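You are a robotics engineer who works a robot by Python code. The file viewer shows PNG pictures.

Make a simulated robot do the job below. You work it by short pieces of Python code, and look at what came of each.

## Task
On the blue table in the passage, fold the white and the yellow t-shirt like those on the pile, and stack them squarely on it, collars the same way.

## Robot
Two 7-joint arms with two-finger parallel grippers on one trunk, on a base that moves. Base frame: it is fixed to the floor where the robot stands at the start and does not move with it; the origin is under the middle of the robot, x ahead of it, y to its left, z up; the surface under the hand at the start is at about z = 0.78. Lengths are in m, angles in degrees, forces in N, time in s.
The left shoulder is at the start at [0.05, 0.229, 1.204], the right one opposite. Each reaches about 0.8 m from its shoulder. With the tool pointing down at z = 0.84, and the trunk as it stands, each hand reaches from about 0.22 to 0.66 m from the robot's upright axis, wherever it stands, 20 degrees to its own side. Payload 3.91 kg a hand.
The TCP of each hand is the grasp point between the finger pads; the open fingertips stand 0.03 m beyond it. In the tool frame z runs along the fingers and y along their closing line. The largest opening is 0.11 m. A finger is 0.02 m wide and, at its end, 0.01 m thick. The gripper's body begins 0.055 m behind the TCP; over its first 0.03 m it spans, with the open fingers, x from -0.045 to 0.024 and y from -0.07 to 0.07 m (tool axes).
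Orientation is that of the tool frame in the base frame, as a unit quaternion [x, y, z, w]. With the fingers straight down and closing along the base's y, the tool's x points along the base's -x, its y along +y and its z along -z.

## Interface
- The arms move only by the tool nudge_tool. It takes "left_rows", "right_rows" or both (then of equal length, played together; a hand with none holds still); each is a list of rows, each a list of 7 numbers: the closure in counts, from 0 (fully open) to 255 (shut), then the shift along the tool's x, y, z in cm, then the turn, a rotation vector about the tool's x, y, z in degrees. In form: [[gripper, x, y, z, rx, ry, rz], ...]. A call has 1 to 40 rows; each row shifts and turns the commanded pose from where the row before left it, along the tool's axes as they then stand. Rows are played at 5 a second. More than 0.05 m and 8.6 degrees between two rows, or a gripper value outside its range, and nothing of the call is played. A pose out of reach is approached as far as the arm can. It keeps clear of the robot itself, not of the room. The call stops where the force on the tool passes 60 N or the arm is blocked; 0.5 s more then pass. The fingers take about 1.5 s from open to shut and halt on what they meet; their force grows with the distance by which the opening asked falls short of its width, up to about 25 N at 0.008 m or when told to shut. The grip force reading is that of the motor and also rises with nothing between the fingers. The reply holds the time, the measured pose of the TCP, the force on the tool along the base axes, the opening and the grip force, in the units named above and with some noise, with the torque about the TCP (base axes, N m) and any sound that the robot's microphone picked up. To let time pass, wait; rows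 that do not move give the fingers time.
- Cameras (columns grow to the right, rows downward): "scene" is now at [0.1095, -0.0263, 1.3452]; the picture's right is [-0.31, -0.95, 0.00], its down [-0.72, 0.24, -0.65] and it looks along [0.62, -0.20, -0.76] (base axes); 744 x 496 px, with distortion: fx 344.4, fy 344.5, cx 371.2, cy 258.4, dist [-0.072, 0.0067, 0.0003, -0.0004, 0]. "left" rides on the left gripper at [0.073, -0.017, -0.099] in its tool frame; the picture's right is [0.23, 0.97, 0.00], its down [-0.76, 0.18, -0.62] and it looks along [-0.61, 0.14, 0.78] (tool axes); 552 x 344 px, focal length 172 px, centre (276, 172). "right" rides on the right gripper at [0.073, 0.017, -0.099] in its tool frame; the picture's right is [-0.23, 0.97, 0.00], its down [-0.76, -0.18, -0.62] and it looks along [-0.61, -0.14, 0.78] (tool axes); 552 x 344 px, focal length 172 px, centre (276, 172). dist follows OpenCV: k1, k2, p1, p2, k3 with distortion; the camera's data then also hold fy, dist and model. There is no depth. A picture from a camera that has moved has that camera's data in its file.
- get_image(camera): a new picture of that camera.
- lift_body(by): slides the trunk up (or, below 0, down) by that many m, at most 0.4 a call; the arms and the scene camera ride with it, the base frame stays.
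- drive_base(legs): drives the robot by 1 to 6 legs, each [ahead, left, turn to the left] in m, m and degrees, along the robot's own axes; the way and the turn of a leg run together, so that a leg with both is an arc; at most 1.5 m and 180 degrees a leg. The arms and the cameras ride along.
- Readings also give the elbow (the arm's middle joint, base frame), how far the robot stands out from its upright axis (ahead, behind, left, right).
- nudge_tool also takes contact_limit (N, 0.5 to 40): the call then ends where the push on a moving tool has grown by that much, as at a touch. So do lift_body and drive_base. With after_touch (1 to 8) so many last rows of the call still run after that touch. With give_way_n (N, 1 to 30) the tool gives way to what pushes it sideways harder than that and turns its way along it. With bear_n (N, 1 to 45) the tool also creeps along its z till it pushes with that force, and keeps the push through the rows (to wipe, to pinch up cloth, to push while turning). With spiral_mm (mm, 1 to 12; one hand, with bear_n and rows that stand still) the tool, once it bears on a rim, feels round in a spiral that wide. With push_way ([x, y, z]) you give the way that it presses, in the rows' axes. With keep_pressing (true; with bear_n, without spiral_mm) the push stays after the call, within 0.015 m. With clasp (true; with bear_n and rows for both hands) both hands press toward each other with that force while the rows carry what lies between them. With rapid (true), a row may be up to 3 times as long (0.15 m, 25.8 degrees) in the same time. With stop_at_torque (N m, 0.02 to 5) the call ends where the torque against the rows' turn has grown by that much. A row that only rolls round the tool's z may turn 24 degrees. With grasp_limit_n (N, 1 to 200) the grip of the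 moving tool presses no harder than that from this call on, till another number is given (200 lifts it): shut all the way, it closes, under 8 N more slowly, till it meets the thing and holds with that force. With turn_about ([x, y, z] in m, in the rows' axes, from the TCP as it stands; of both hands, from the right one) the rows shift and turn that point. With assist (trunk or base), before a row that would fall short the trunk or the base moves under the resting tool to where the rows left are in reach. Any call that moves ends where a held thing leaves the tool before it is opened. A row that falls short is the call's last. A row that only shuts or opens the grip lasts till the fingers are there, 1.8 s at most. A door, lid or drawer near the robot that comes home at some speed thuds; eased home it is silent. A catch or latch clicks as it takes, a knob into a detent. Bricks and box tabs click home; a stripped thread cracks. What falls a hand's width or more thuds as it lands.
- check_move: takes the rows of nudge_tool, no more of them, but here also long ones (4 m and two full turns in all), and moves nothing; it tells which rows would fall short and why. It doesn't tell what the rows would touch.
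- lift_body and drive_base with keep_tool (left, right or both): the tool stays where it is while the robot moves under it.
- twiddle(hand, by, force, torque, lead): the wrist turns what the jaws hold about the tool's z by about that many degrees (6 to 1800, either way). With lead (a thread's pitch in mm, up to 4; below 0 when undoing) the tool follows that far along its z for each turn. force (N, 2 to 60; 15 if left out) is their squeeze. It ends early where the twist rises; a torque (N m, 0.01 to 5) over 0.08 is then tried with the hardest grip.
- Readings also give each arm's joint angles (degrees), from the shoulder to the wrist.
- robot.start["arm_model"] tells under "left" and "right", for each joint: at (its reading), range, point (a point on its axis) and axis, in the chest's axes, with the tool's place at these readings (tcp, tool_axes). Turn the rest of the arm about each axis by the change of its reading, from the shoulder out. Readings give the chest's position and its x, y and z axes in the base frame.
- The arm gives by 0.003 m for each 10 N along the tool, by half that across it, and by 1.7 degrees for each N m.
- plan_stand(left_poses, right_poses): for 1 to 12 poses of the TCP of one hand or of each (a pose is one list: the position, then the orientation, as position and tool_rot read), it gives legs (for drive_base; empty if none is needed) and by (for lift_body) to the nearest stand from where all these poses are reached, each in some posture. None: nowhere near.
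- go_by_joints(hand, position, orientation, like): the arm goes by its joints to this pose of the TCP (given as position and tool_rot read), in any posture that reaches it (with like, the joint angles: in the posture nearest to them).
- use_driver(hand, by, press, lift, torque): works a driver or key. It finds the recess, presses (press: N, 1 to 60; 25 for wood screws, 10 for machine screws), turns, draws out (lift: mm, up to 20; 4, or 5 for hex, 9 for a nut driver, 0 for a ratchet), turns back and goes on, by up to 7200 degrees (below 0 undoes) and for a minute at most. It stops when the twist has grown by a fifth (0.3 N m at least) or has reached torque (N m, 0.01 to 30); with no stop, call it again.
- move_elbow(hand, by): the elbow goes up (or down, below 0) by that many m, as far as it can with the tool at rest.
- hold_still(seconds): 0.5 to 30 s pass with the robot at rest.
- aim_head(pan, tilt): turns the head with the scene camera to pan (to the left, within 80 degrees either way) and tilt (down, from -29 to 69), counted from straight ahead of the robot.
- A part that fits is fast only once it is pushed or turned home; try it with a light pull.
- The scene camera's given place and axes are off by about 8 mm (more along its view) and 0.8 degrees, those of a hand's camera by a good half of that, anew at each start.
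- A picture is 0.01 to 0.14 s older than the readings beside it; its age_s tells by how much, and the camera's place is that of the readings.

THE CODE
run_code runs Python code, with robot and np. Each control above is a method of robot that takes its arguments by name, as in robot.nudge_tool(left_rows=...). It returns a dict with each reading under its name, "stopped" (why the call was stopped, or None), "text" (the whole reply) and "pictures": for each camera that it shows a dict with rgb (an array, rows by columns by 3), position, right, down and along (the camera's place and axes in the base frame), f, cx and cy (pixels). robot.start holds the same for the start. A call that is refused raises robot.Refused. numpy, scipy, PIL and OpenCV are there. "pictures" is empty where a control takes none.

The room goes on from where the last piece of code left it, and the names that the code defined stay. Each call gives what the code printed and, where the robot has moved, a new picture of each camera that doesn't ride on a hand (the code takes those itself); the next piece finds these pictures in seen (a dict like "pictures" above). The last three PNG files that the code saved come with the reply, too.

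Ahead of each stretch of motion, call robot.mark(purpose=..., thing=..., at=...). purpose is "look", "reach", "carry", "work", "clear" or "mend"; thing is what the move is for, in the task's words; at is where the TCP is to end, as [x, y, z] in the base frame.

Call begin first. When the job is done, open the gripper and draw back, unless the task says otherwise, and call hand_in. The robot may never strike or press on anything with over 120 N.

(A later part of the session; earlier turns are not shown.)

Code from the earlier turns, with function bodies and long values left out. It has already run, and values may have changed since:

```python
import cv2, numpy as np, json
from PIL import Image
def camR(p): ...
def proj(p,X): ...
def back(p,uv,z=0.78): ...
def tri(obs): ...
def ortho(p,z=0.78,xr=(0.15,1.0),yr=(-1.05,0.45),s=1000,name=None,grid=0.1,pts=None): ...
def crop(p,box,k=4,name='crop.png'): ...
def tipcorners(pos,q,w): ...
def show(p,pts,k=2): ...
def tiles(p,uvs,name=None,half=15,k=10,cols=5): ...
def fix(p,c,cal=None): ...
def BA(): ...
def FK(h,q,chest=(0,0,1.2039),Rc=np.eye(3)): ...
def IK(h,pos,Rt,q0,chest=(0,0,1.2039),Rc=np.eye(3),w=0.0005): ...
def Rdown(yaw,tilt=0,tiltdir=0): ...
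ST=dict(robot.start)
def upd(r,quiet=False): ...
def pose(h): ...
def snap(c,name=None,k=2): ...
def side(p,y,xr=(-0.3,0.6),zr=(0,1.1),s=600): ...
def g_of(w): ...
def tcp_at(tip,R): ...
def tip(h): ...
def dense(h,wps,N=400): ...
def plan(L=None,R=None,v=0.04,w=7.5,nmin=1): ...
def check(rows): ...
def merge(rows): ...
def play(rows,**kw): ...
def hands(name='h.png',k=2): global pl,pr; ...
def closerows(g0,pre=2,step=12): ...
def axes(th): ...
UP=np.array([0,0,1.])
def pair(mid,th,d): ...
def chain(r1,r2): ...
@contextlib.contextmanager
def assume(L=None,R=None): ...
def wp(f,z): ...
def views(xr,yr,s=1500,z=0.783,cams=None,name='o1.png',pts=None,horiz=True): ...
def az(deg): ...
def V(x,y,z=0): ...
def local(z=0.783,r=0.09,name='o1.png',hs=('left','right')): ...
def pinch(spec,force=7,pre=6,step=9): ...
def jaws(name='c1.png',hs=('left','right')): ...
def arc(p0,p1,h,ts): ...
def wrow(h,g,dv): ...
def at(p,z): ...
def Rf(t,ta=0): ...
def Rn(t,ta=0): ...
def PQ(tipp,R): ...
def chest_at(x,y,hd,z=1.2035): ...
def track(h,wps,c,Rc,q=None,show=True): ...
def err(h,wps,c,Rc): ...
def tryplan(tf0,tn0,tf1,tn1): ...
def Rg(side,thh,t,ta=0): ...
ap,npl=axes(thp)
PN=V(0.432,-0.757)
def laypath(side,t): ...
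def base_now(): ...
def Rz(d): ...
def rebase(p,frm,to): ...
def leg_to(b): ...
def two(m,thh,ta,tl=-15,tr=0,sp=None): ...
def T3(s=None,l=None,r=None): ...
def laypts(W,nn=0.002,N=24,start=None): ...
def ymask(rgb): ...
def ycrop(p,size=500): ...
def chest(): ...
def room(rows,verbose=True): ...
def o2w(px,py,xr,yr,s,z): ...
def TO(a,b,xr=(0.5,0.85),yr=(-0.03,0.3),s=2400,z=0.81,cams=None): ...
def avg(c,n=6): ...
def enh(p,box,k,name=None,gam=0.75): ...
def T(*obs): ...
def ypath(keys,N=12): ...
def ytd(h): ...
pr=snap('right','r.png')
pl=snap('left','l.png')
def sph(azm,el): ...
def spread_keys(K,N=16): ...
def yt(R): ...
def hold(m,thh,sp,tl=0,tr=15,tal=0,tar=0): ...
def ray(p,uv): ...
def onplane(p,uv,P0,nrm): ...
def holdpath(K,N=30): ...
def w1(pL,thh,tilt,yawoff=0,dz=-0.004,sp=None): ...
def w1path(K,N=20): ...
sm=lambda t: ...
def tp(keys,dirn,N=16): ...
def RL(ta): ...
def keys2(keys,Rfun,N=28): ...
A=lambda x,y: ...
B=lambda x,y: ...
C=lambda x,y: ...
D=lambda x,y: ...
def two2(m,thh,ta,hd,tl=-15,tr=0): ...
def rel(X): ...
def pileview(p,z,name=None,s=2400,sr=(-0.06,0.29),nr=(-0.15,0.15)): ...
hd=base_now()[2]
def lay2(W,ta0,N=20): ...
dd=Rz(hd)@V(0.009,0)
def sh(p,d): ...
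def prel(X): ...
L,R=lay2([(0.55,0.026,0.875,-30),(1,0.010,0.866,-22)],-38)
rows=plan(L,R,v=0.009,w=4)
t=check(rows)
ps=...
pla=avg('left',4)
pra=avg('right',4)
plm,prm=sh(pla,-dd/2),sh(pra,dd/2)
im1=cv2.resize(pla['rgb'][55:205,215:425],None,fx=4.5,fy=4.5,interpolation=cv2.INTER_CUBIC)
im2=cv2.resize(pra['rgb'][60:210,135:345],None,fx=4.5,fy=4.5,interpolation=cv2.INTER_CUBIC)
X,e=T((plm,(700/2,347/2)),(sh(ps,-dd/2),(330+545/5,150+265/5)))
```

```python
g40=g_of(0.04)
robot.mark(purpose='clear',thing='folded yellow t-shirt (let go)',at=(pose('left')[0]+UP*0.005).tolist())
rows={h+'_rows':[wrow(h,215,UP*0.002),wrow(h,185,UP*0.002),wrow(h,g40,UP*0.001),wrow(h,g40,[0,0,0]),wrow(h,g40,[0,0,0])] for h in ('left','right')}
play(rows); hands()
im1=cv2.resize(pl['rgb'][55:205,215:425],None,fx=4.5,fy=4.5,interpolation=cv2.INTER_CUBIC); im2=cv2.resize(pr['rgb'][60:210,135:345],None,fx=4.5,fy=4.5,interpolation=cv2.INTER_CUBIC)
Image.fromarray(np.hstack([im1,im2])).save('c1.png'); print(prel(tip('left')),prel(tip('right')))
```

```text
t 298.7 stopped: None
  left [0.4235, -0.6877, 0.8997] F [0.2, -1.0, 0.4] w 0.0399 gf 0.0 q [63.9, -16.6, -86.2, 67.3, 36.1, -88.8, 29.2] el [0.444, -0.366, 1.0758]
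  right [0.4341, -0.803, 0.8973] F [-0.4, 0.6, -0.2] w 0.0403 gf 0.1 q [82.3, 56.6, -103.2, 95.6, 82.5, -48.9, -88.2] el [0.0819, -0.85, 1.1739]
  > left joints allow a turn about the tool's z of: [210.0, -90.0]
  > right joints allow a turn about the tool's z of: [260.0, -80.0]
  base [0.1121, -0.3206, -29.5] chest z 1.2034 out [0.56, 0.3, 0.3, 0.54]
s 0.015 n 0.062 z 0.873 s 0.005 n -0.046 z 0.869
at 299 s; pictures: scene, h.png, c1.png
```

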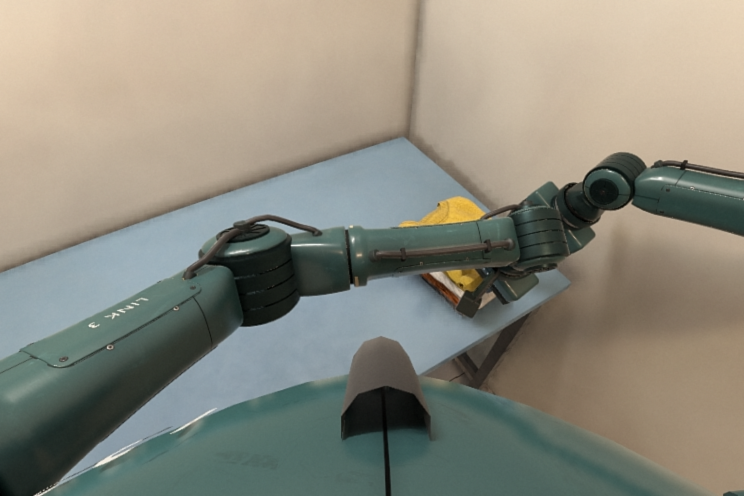

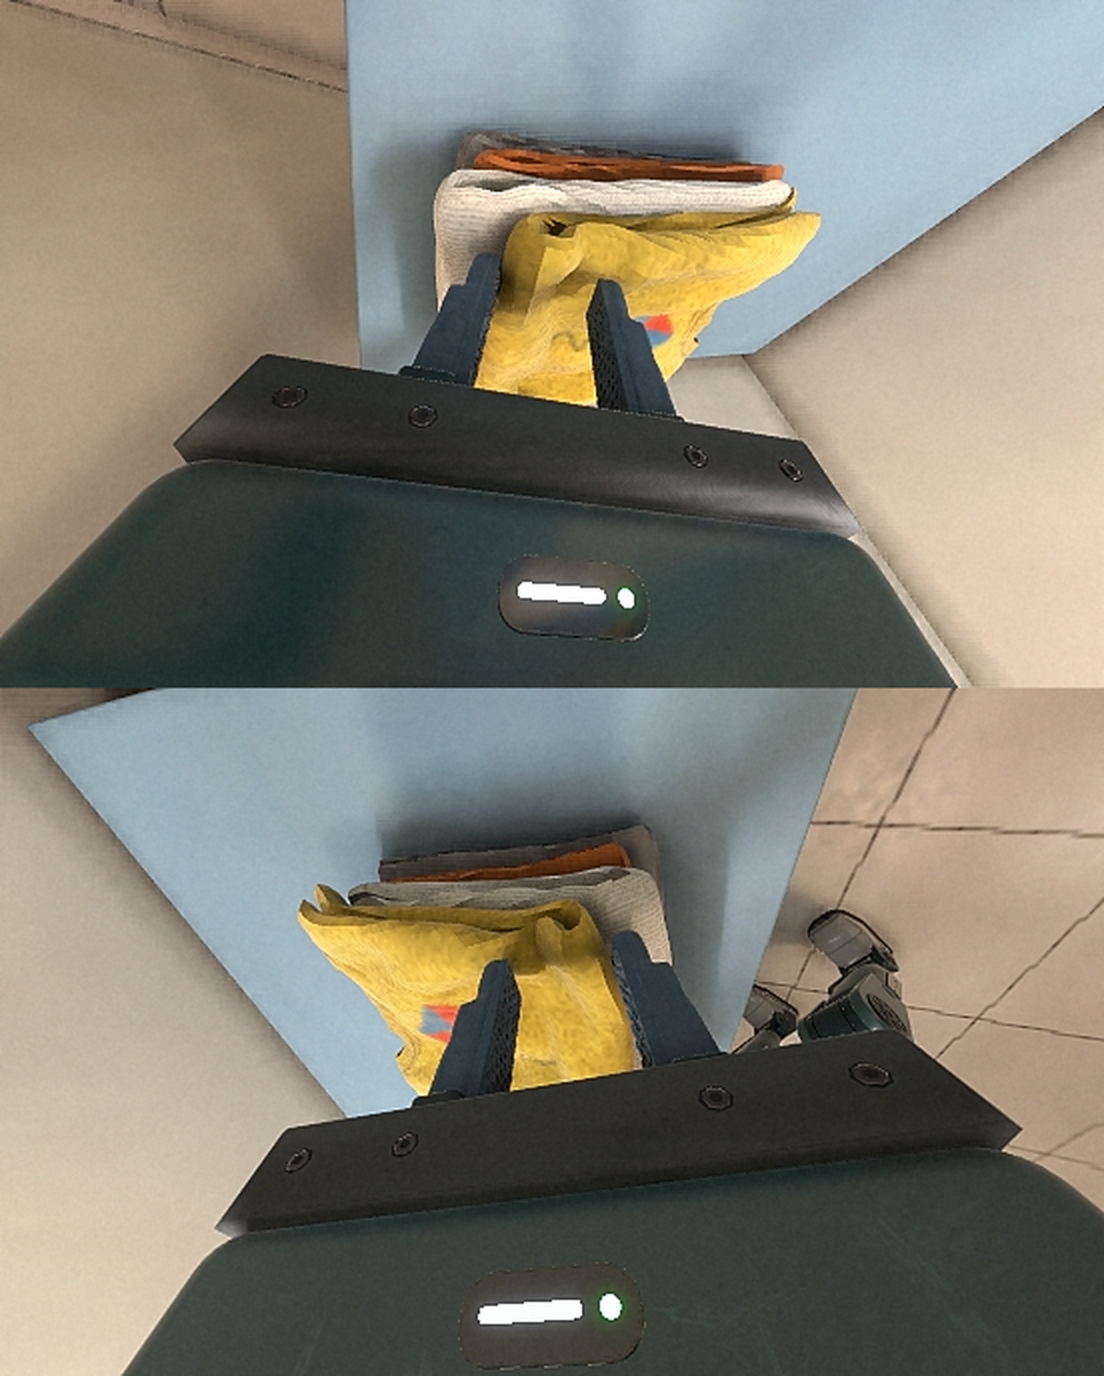

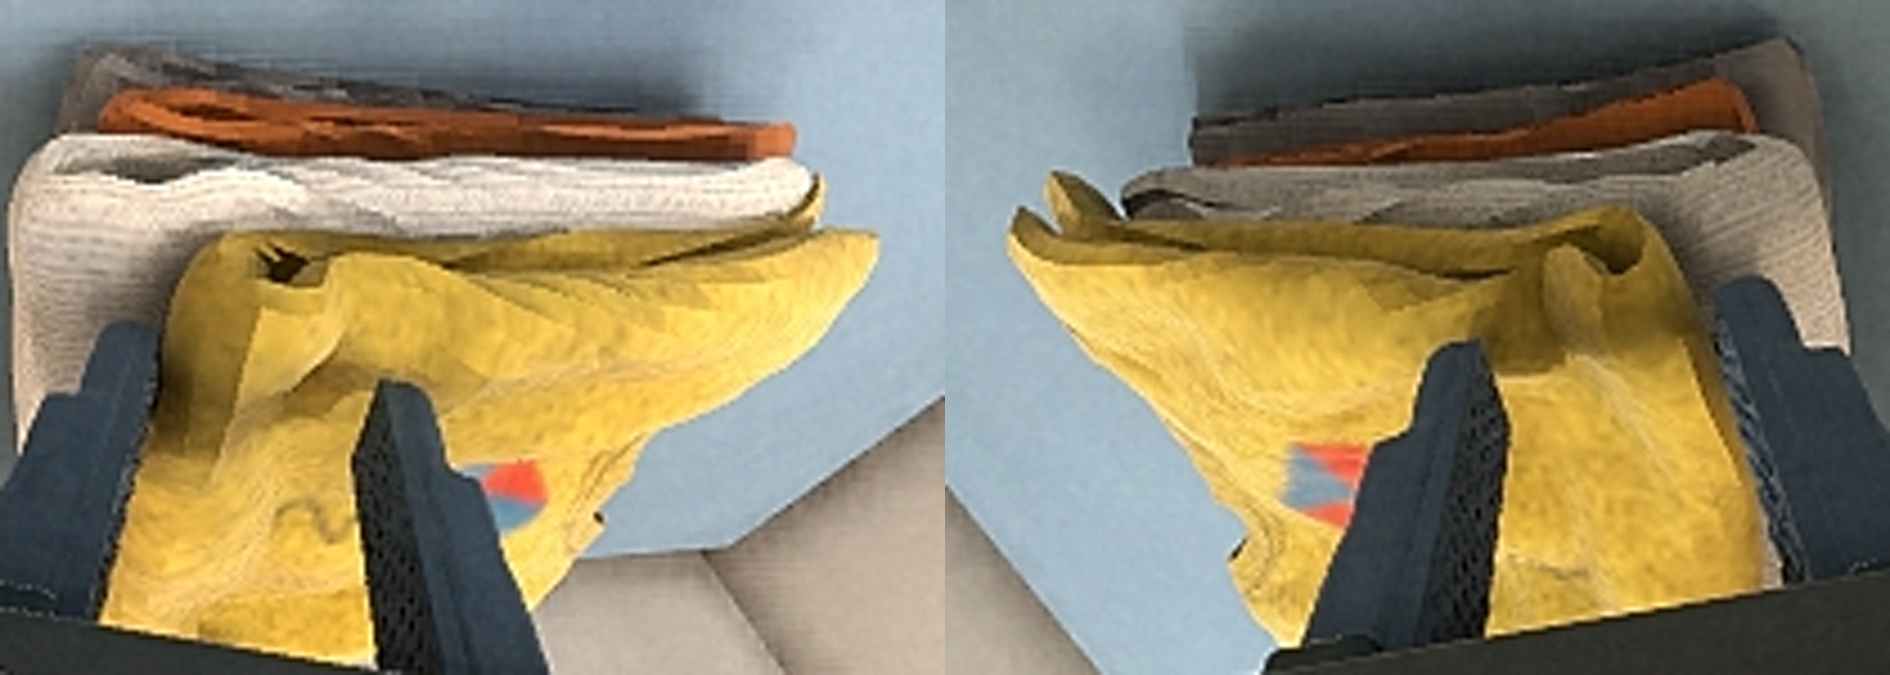

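```python
L,R=lay2([(0.28,-0.008,0.873,-14),(0.55,-0.028,0.875,-8),(0.75,-0.043,0.880,-5),(1,-0.046,0.915,-4)],-22)
L=[(*w[:3],g40) for w in L]; R=[(*w[:3],g40) for w in R]
rows=plan(L,R,v=0.009,w=4); t=check(rows); o=room(rows)
if 'every row is in reach' in t:
    robot.mark(purpose='clear',thing='folded yellow t-shirt (smooth its fold and draw back)',at=tcp_at(L[-1][1],L[-1][2]).tolist())
    play(rows); hands(); ps=avg('scene',3)
    im1=cv2.resize(pl['rgb'][55:205,235:445],None,fx=4.5,fy=4.5,interpolation=cv2.INTER_CUBIC); im2=cv2.resize(pr['rgb'][60:210,115:325],None,fx=4.5,fy=4.5,interpolation=cv2.INTER_CUBIC)
    Image.fromarray(np.hstack([im1,im2])).save('c1.png')
    Image.fromarray(np.hstack([pileview(p,0.86,s=2000) for p in (sh(pl,-dd/2),ps,sh(pr,dd/2))])).save('o1.png')
```

```text
CHECK n= 11 every row is in reach
ROOM left elbow y -0.367..-0.362 zmin 1.06 hand y -0.739..-0.578 xmax 0.472 zmin 0.862 ikerr 0.00 qend [ 64 -17 -75  71  47 -91  29]
ROOM right elbow y -0.851..-0.849 zmin 1.18 hand y -0.906..-0.751 xmax 0.483 zmin 0.859 ikerr 0.00 qend [  91   56 -105   97   89  -73  -89]
t 301.4 stopped: None
  left [0.377, -0.6966, 0.9457] F [0.6, -0.6, -0.5] w 0.0399 gf 0.0 q [63.8, -16.8, -75.1, 71.0, 47.5, -90.4, 29.1] el [0.445, -0.368, 1.0799]
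  right [0.3873, -0.8115, 0.9434] F [-0.6, -0.2, -0.2] w 0.0403 gf 0.0 q [91.5, 56.8, -104.9, 97.2, 89.4, -72.0, -89.0] el [0.0831, -0.8509, 1.203]
  > left joints allow a turn about the tool's z of: [210.0, -70.0]
  > right joints allow a turn about the tool's z of: [260.0, -80.0]
  base [0.1121, -0.3206, -29.5] chest z 1.2037 out [0.54, 0.3, 0.3, 0.55]
at 301 s; pictures: scene, h.png, c1.png, o1.png
```

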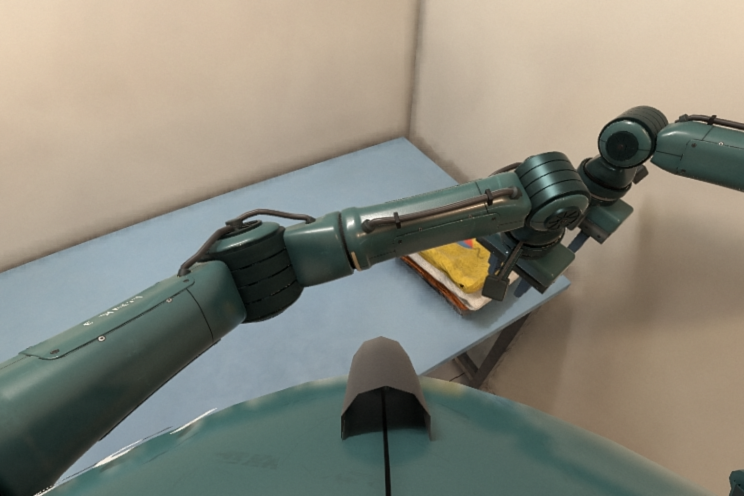

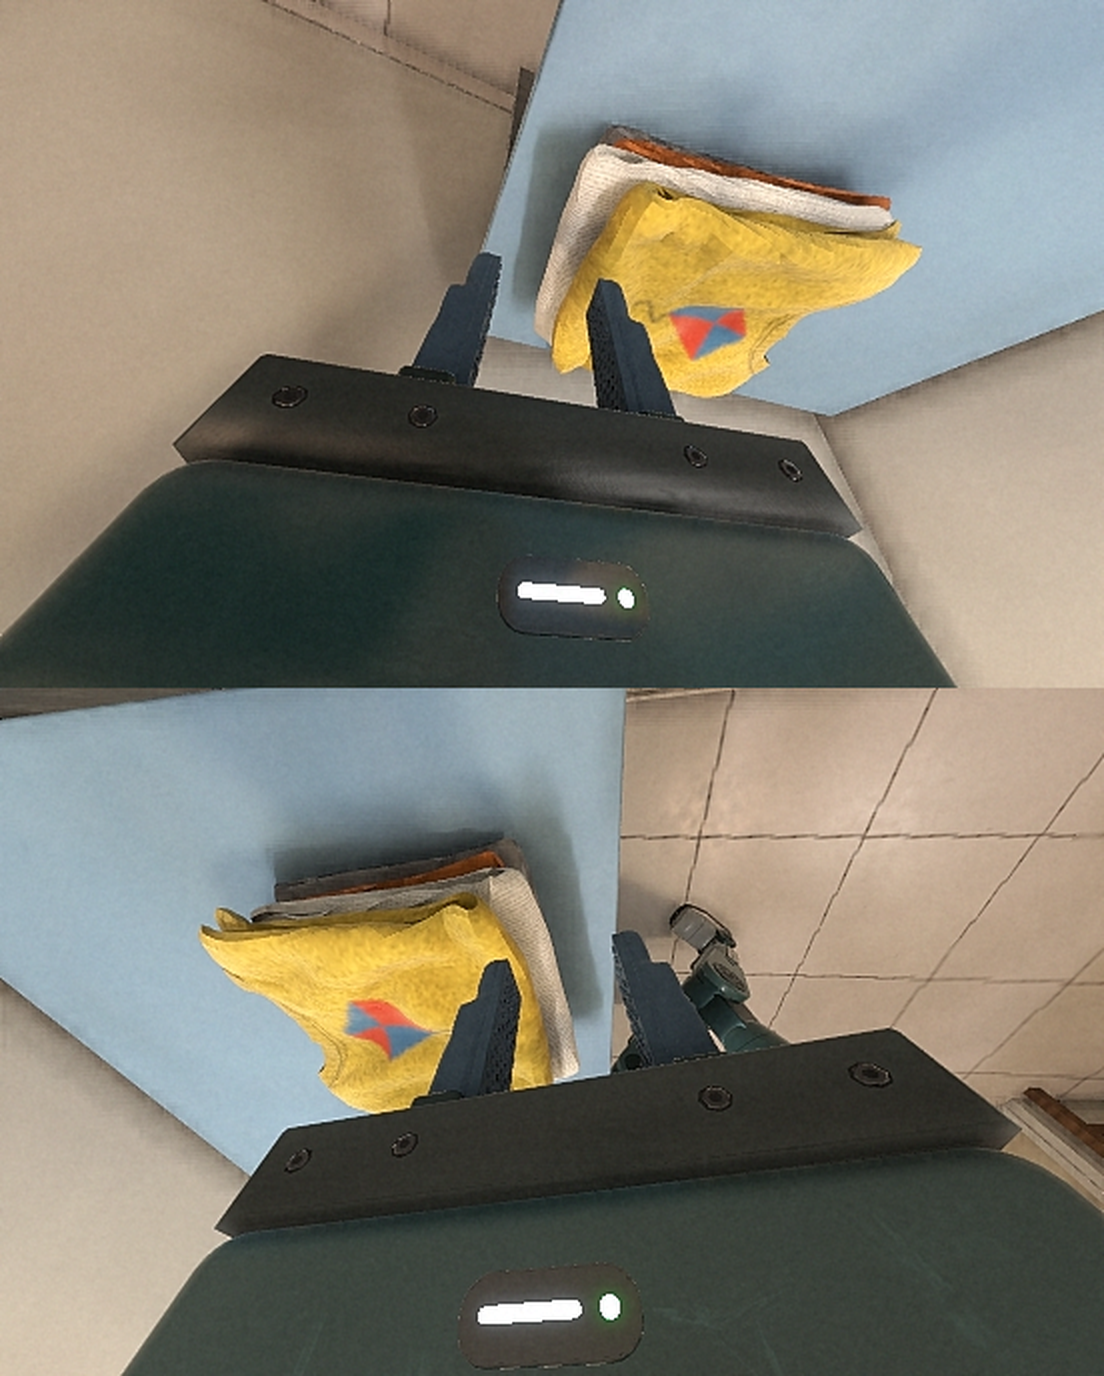

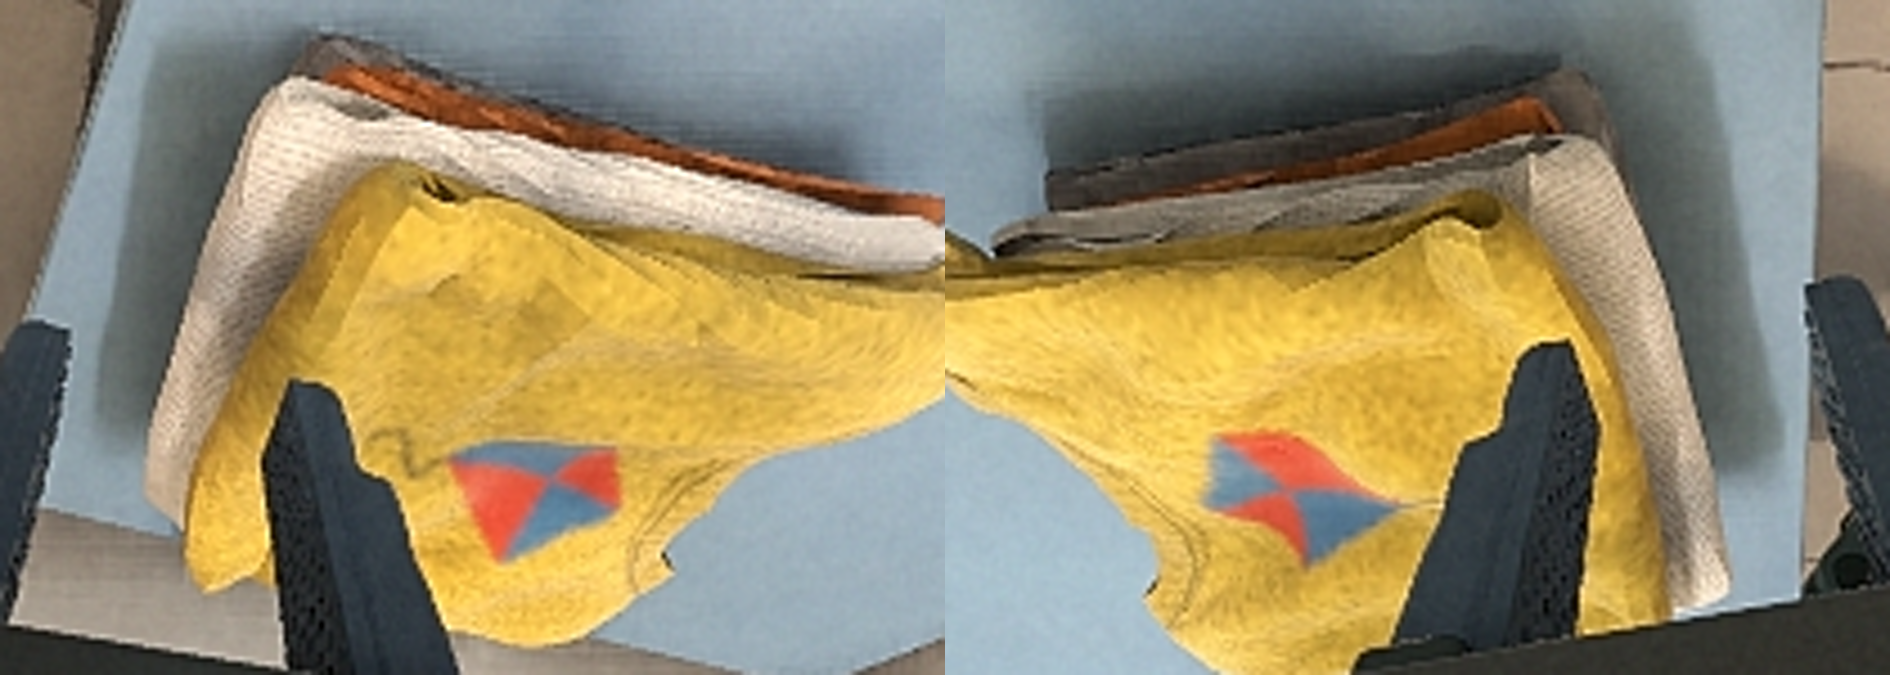

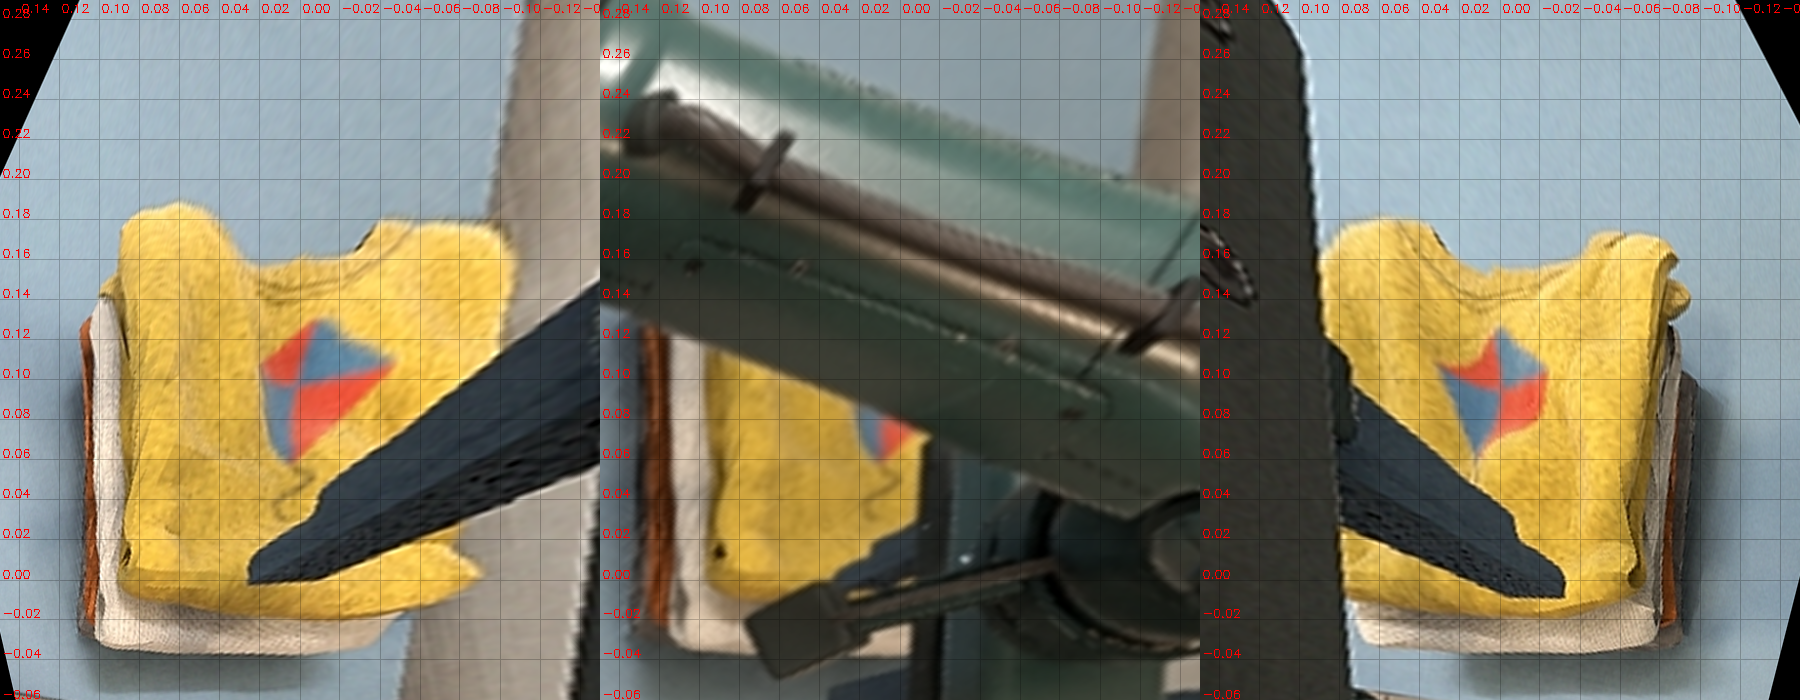

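```python
pla=avg('left',4); pra=avg('right',4); plm,prm=sh(pla,-dd/2),sh(pra,dd/2)
for nm,(u,v) in {'kite centre':((715,323),(384,1027-688)),'kite tip':((670,315),(432,1033-688)),'right nose corner':((562,373),(452,908-688))}.items():
    X,e=T((plm,np.array(u)/2),(prm,np.array(v)/2)); print(nm,prel(X),e)
im1=cv2.resize(pla['rgb'][55:205,255:475],None,fx=6,fy=6,interpolation=cv2.INTER_CUBIC); Image.fromarray(im1).save('c1.png')
im2=cv2.resize(pra['rgb'][65:220,90:300],None,fx=6,fy=6,interpolation=cv2.INTER_CUBIC); Image.fromarray(im2).save('c2.png')
im=cv2.resize(ps['rgb'][230:330,390:530],None,fx=8,fy=8,interpolation=cv2.INTER_CUBIC); Image.fromarray(im).save('s.png')
```

```text
kite centre s 0.096 n 0.002 z 0.860 [[-0.9, -0.6], [-1.0, 0.7]]
kite tip s 0.057 n 0.008 z 0.866 [[0.4, 0.3], [0.4, -0.3]]
right nose corner s 0.001 n -0.070 z 0.874 [[1.5, 0.8], [2.7, -1.0]]
at 301 s; pictures: c1.png, c2.png, s.png
```

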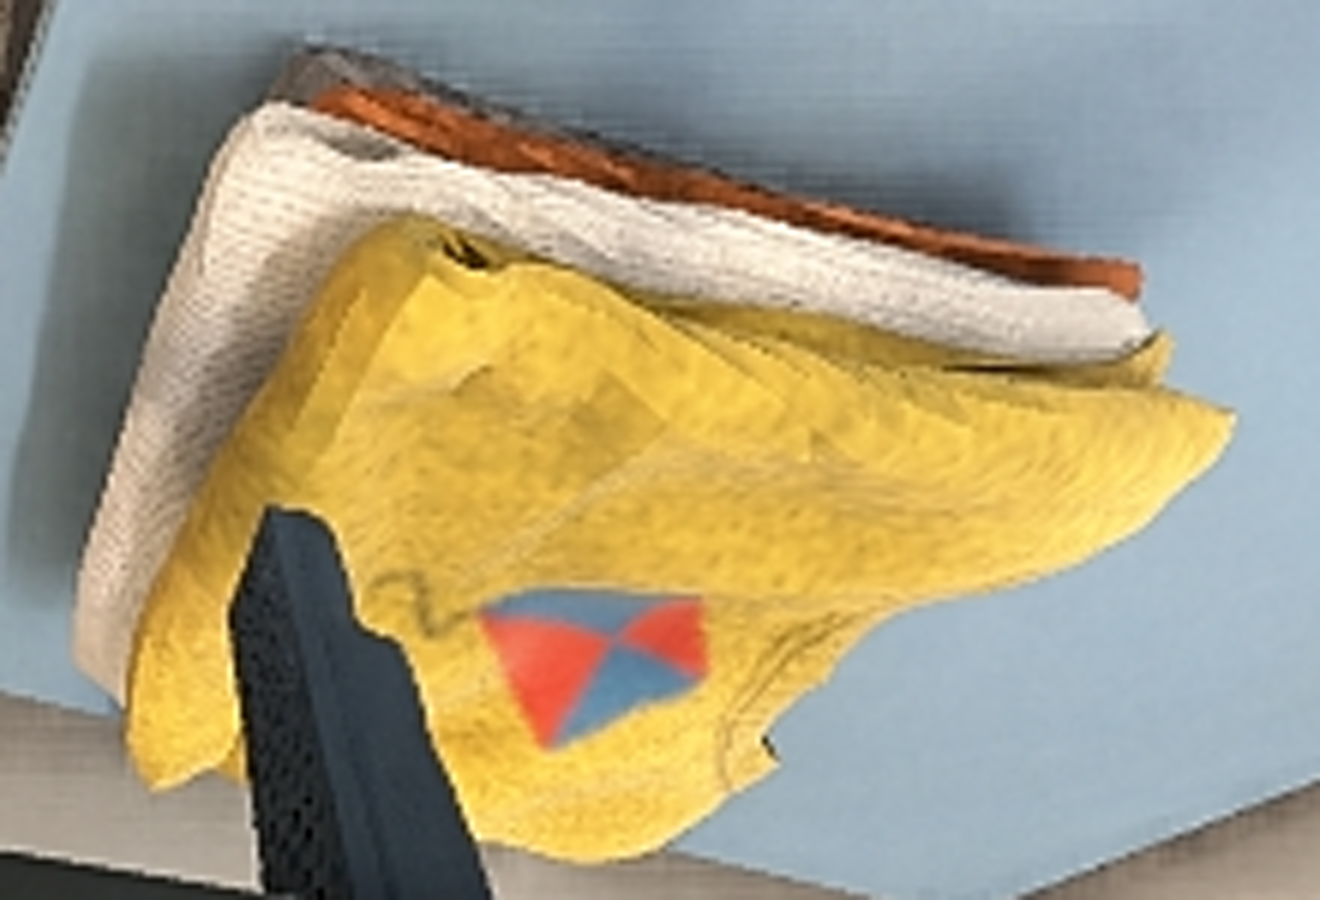

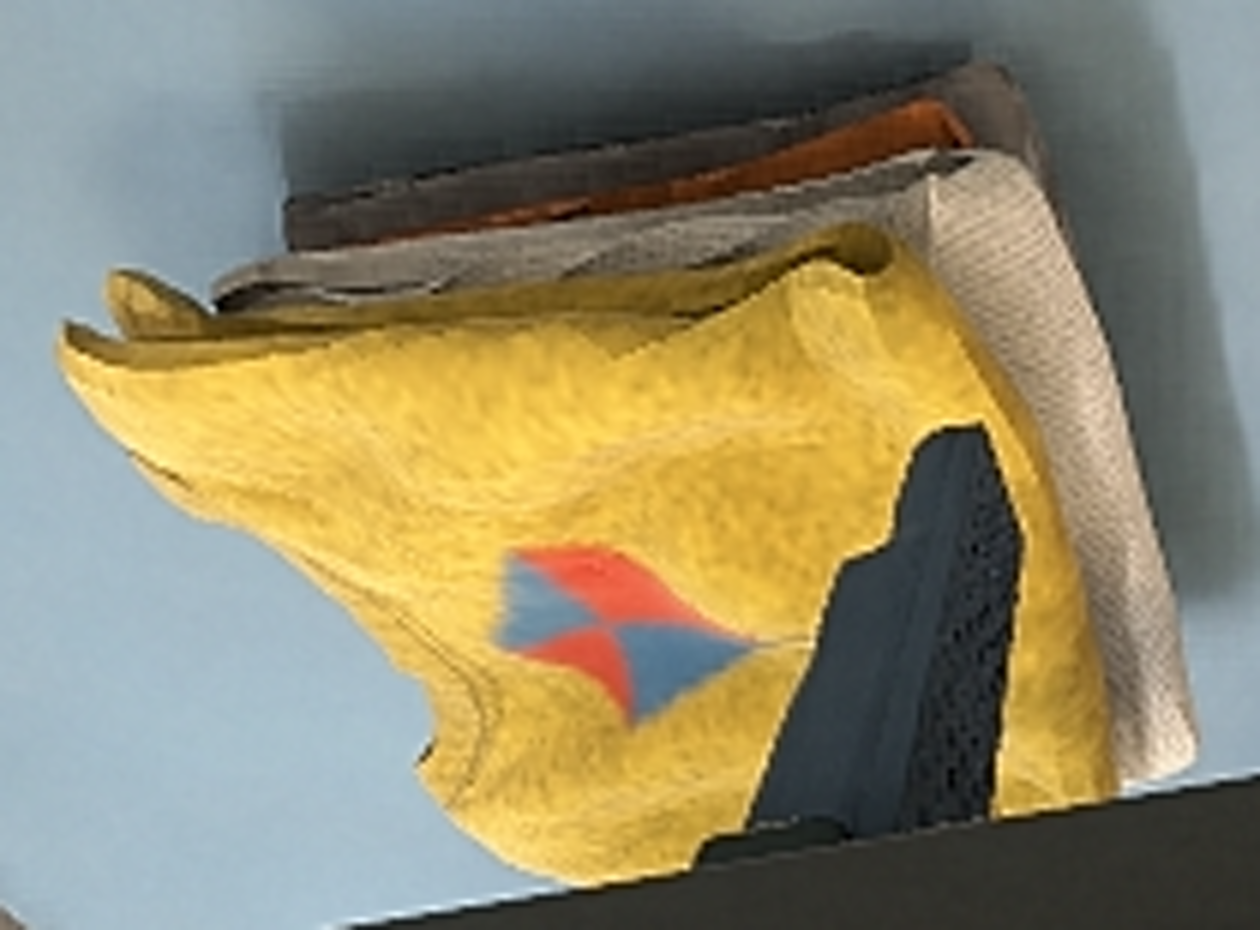

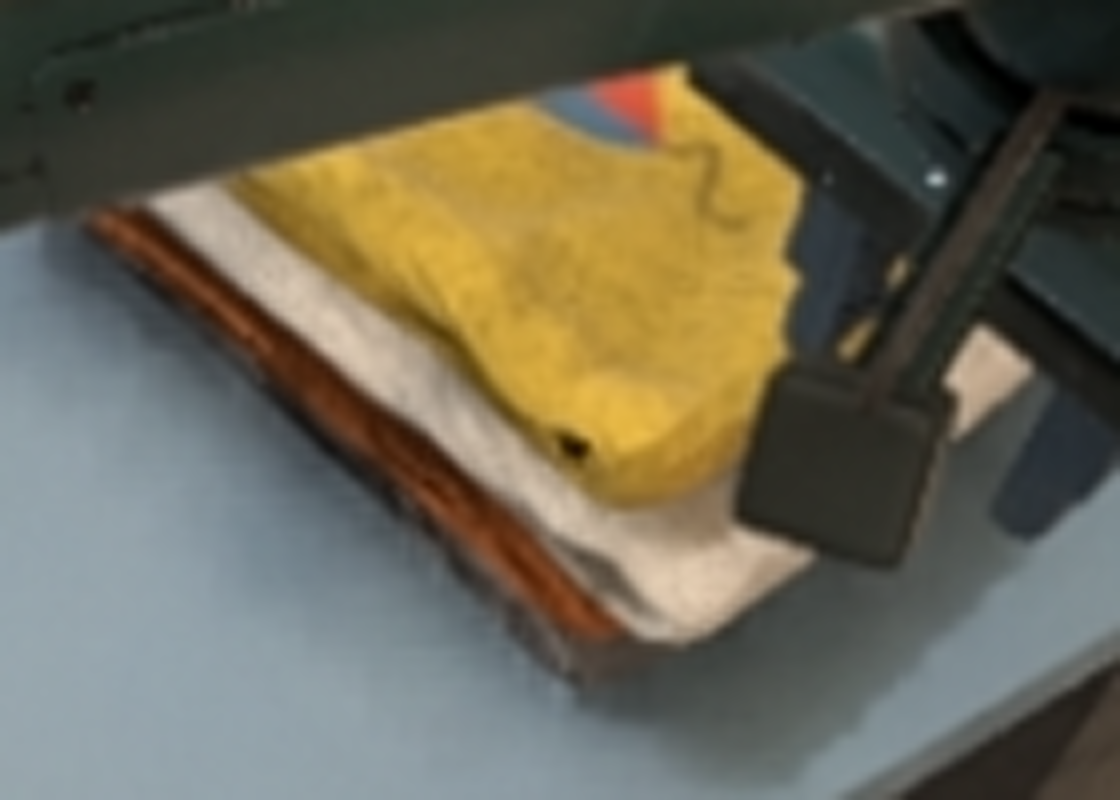

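```python
yl=ytd('left'); yr_=ytd('right'); print(yl,yr_)
g6=g_of(0.07)
tl_,tr_=tip('left'),tip('right')
L=ypath([(0,tl_,yl[0],yl[1],yl[2],g40),(0.3,V(0.41,-0.635,0.965),yl[0]-5,yl[1],yl[2],g6),(1,V(0.54,-0.40,0.98),75,12,yl[2],g6)],N=14)
R=ypath([(0,tr_,yr_[0],yr_[1],yr_[2],g40),(0.5,V(0.365,-0.805,0.975),yr_[0]-3,6,yr_[2]-10,g6),(1,V(0.33,-0.79,1.0),yr_[0]-8,10,yr_[2]-30,g6)],N=14)
rows=plan(L,R,v=0.035,w=6); t=check(rows); o=room(rows)
if 'every row is in reach' in t and o['right'][0][:,1].min()>-0.865:
    robot.mark(purpose='clear',thing='pile of t-shirts',at=tcp_at(L[-1][1],L[-1][2]).tolist())
    play(rows); hands(); ps=avg('scene',5)
    im=cv2.resize(ps['rgb'][170:340,365:565],None,fx=6,fy=6,interpolation=cv2.INTER_CUBIC); Image.fromarray(im).save('s.png')
    Image.fromarray(np.hstack([pileview(sh(ps,-dd/2),z,s=2200) for z in (0.81,0.835,0.862)])).save('o1.png')
```

```text
(np.float64(99.57480075999672), np.float64(15.36892817746608), np.float64(-65.43652301736245)) (np.float64(279.90436083729264), np.float64(4.42402980434386), np.float64(13.37914944012699))
CHECK n= 12 every row is in reach
ROOM left elbow y -0.326..-0.075 zmin 1.08 hand y -0.675..-0.285 xmax 0.613 zmin 0.957 ikerr 0.00 qend [  61   43  -59  122   71 -100   -6]
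ROOM right elbow y -0.853..-0.850 zmin 1.22 hand y -0.904..-0.729 xmax 0.449 zmin 0.946 ikerr 0.00 qend [ 102   72 -101  119   88  -80  -74]
t 304.2 stopped: None
  left [0.538, -0.3933, 1.0094] F [0.7, -0.7, -0.4] w 0.0695 gf 0.1 q [65.1, 45.0, -62.8, 122.0, 72.7, -96.3, -5.6] el [0.5559, -0.069, 1.1129]
  right [0.3263, -0.7881, 1.0295] F [-0.5, -0.3, 0.1] w 0.0697 gf 0.1 q [102.8, 71.2, -101.9, 118.8, 87.8, -80.4, -73.7] el [0.0039, -0.8502, 1.2251]
  > left joints allow a turn about the tool's z of: [170.0, -180.0]
  > right joints allow a turn about the tool's z of: [240.0, -90.0]
  base [0.1121, -0.3206, -29.5] chest z 1.2025 out [0.47, 0.3, 0.5, 0.58]
at 304 s; pictures: scene, h.png, s.png, o1.png
```

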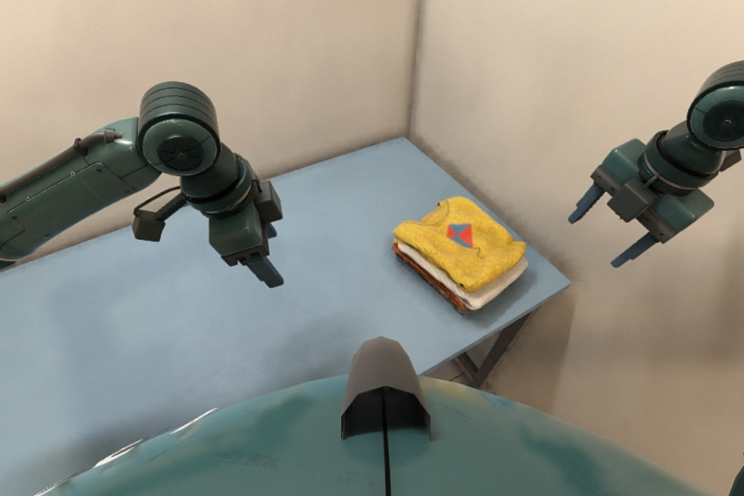

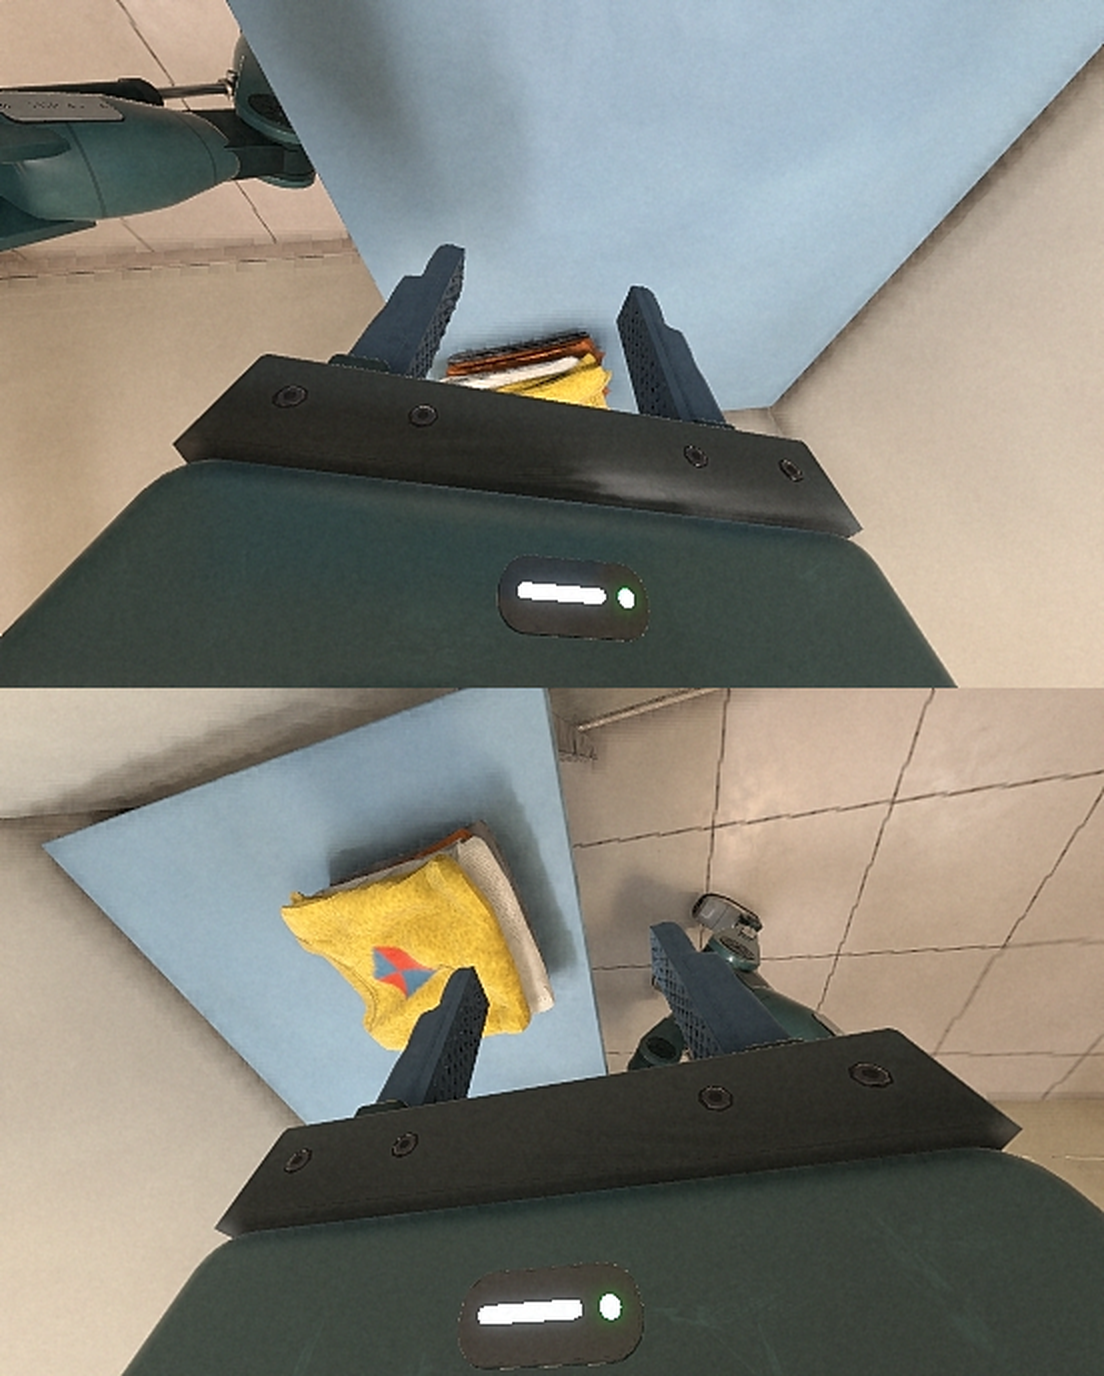

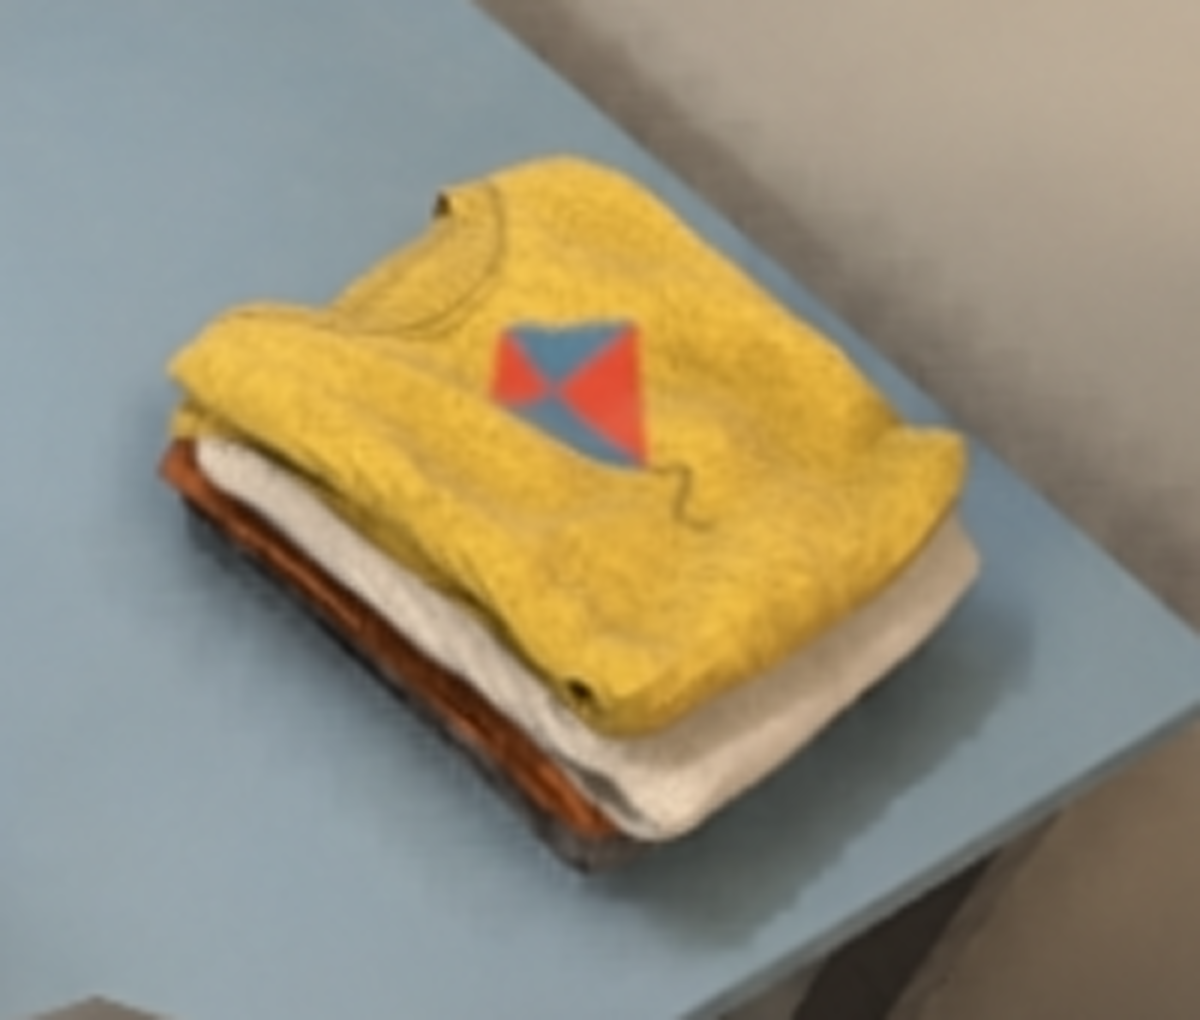

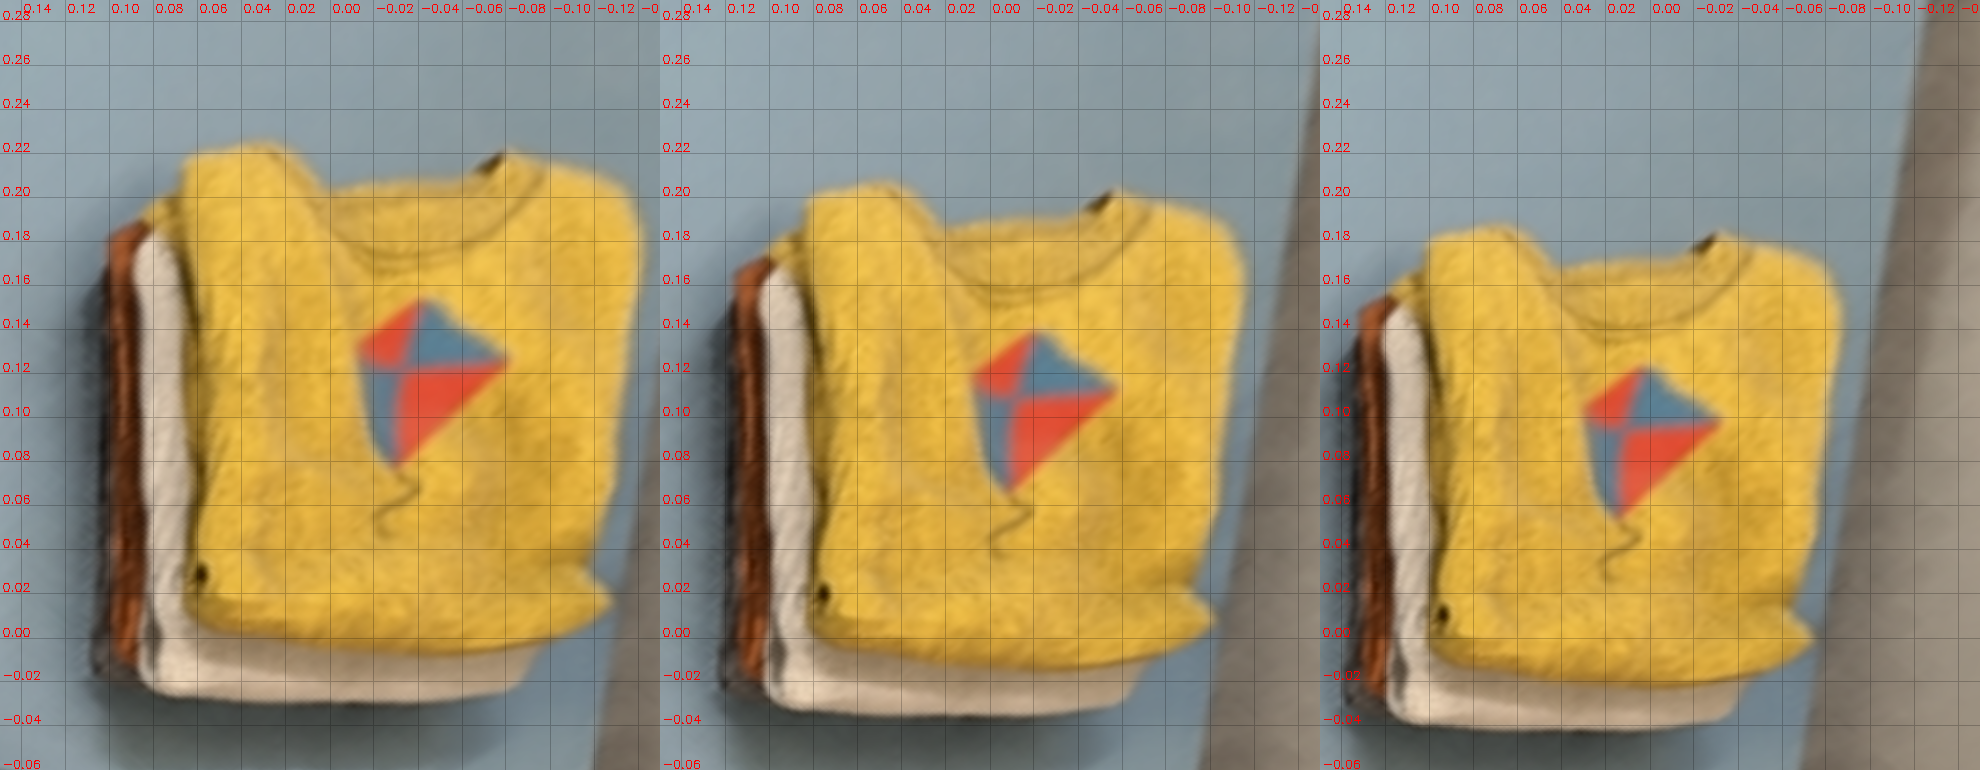

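```python
p0=ps
upd(robot.hold_still(seconds=4),quiet=True)
p1=avg('scene',5)
d=np.abs(p1['rgb'][180:330,380:545].astype(float)-p0['rgb'][180:330,380:545].astype(float)).mean(2)
print('mean diff %.2f, 99.5%% %.1f'%(d.mean(),np.percentile(d,99.5)))
print(ST['left_grip_width'],ST['right_grip_width'],prel(tip('left')),prel(tip('right')))
im=cv2.resize(p1['rgb'][170:340,365:565],None,fx=5,fy=5,interpolation=cv2.INTER_CUBIC); Image.fromarray(im).save('s.png')
```

```text
mean diff 0.70, 99.5% 6.0
0.0695 0.0697 s 0.169 n 0.333 z 0.980 s -0.105 n -0.015 z 1.000
at 308 s; pictures: scene, s.png
```

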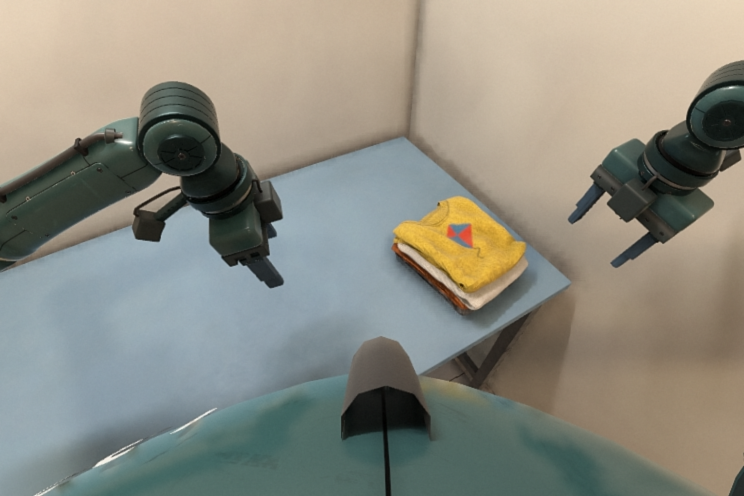

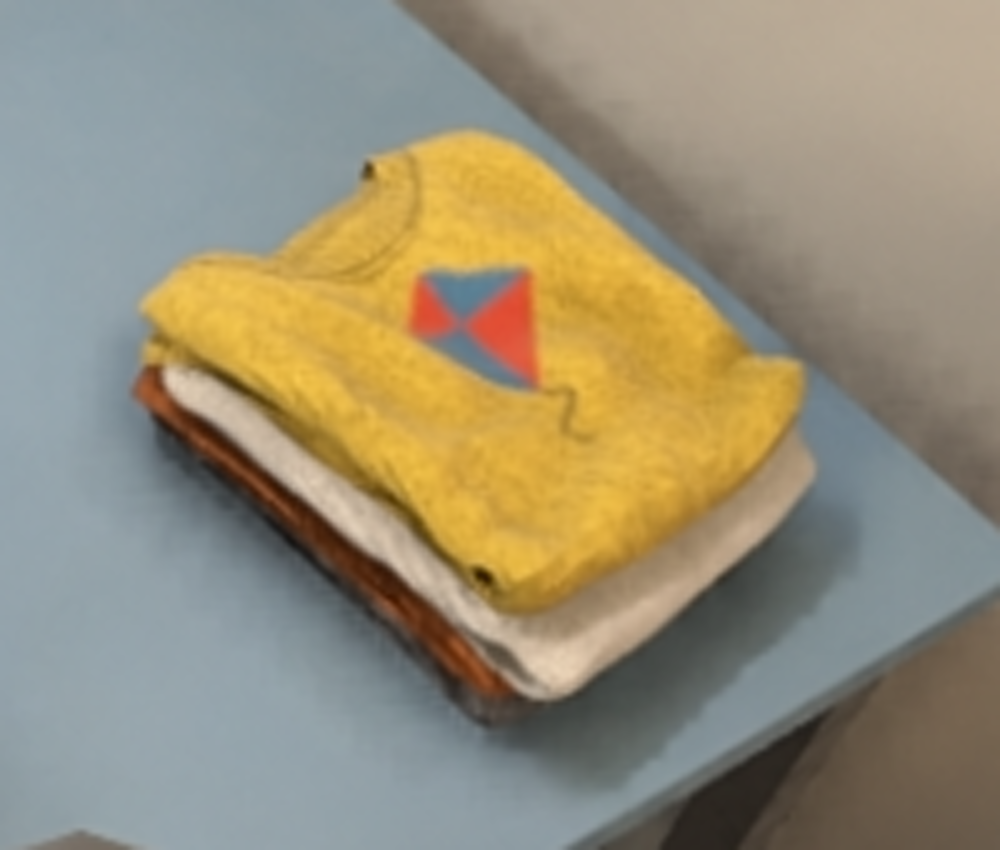

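Request:
hand_in()

```text
Handed in.
```

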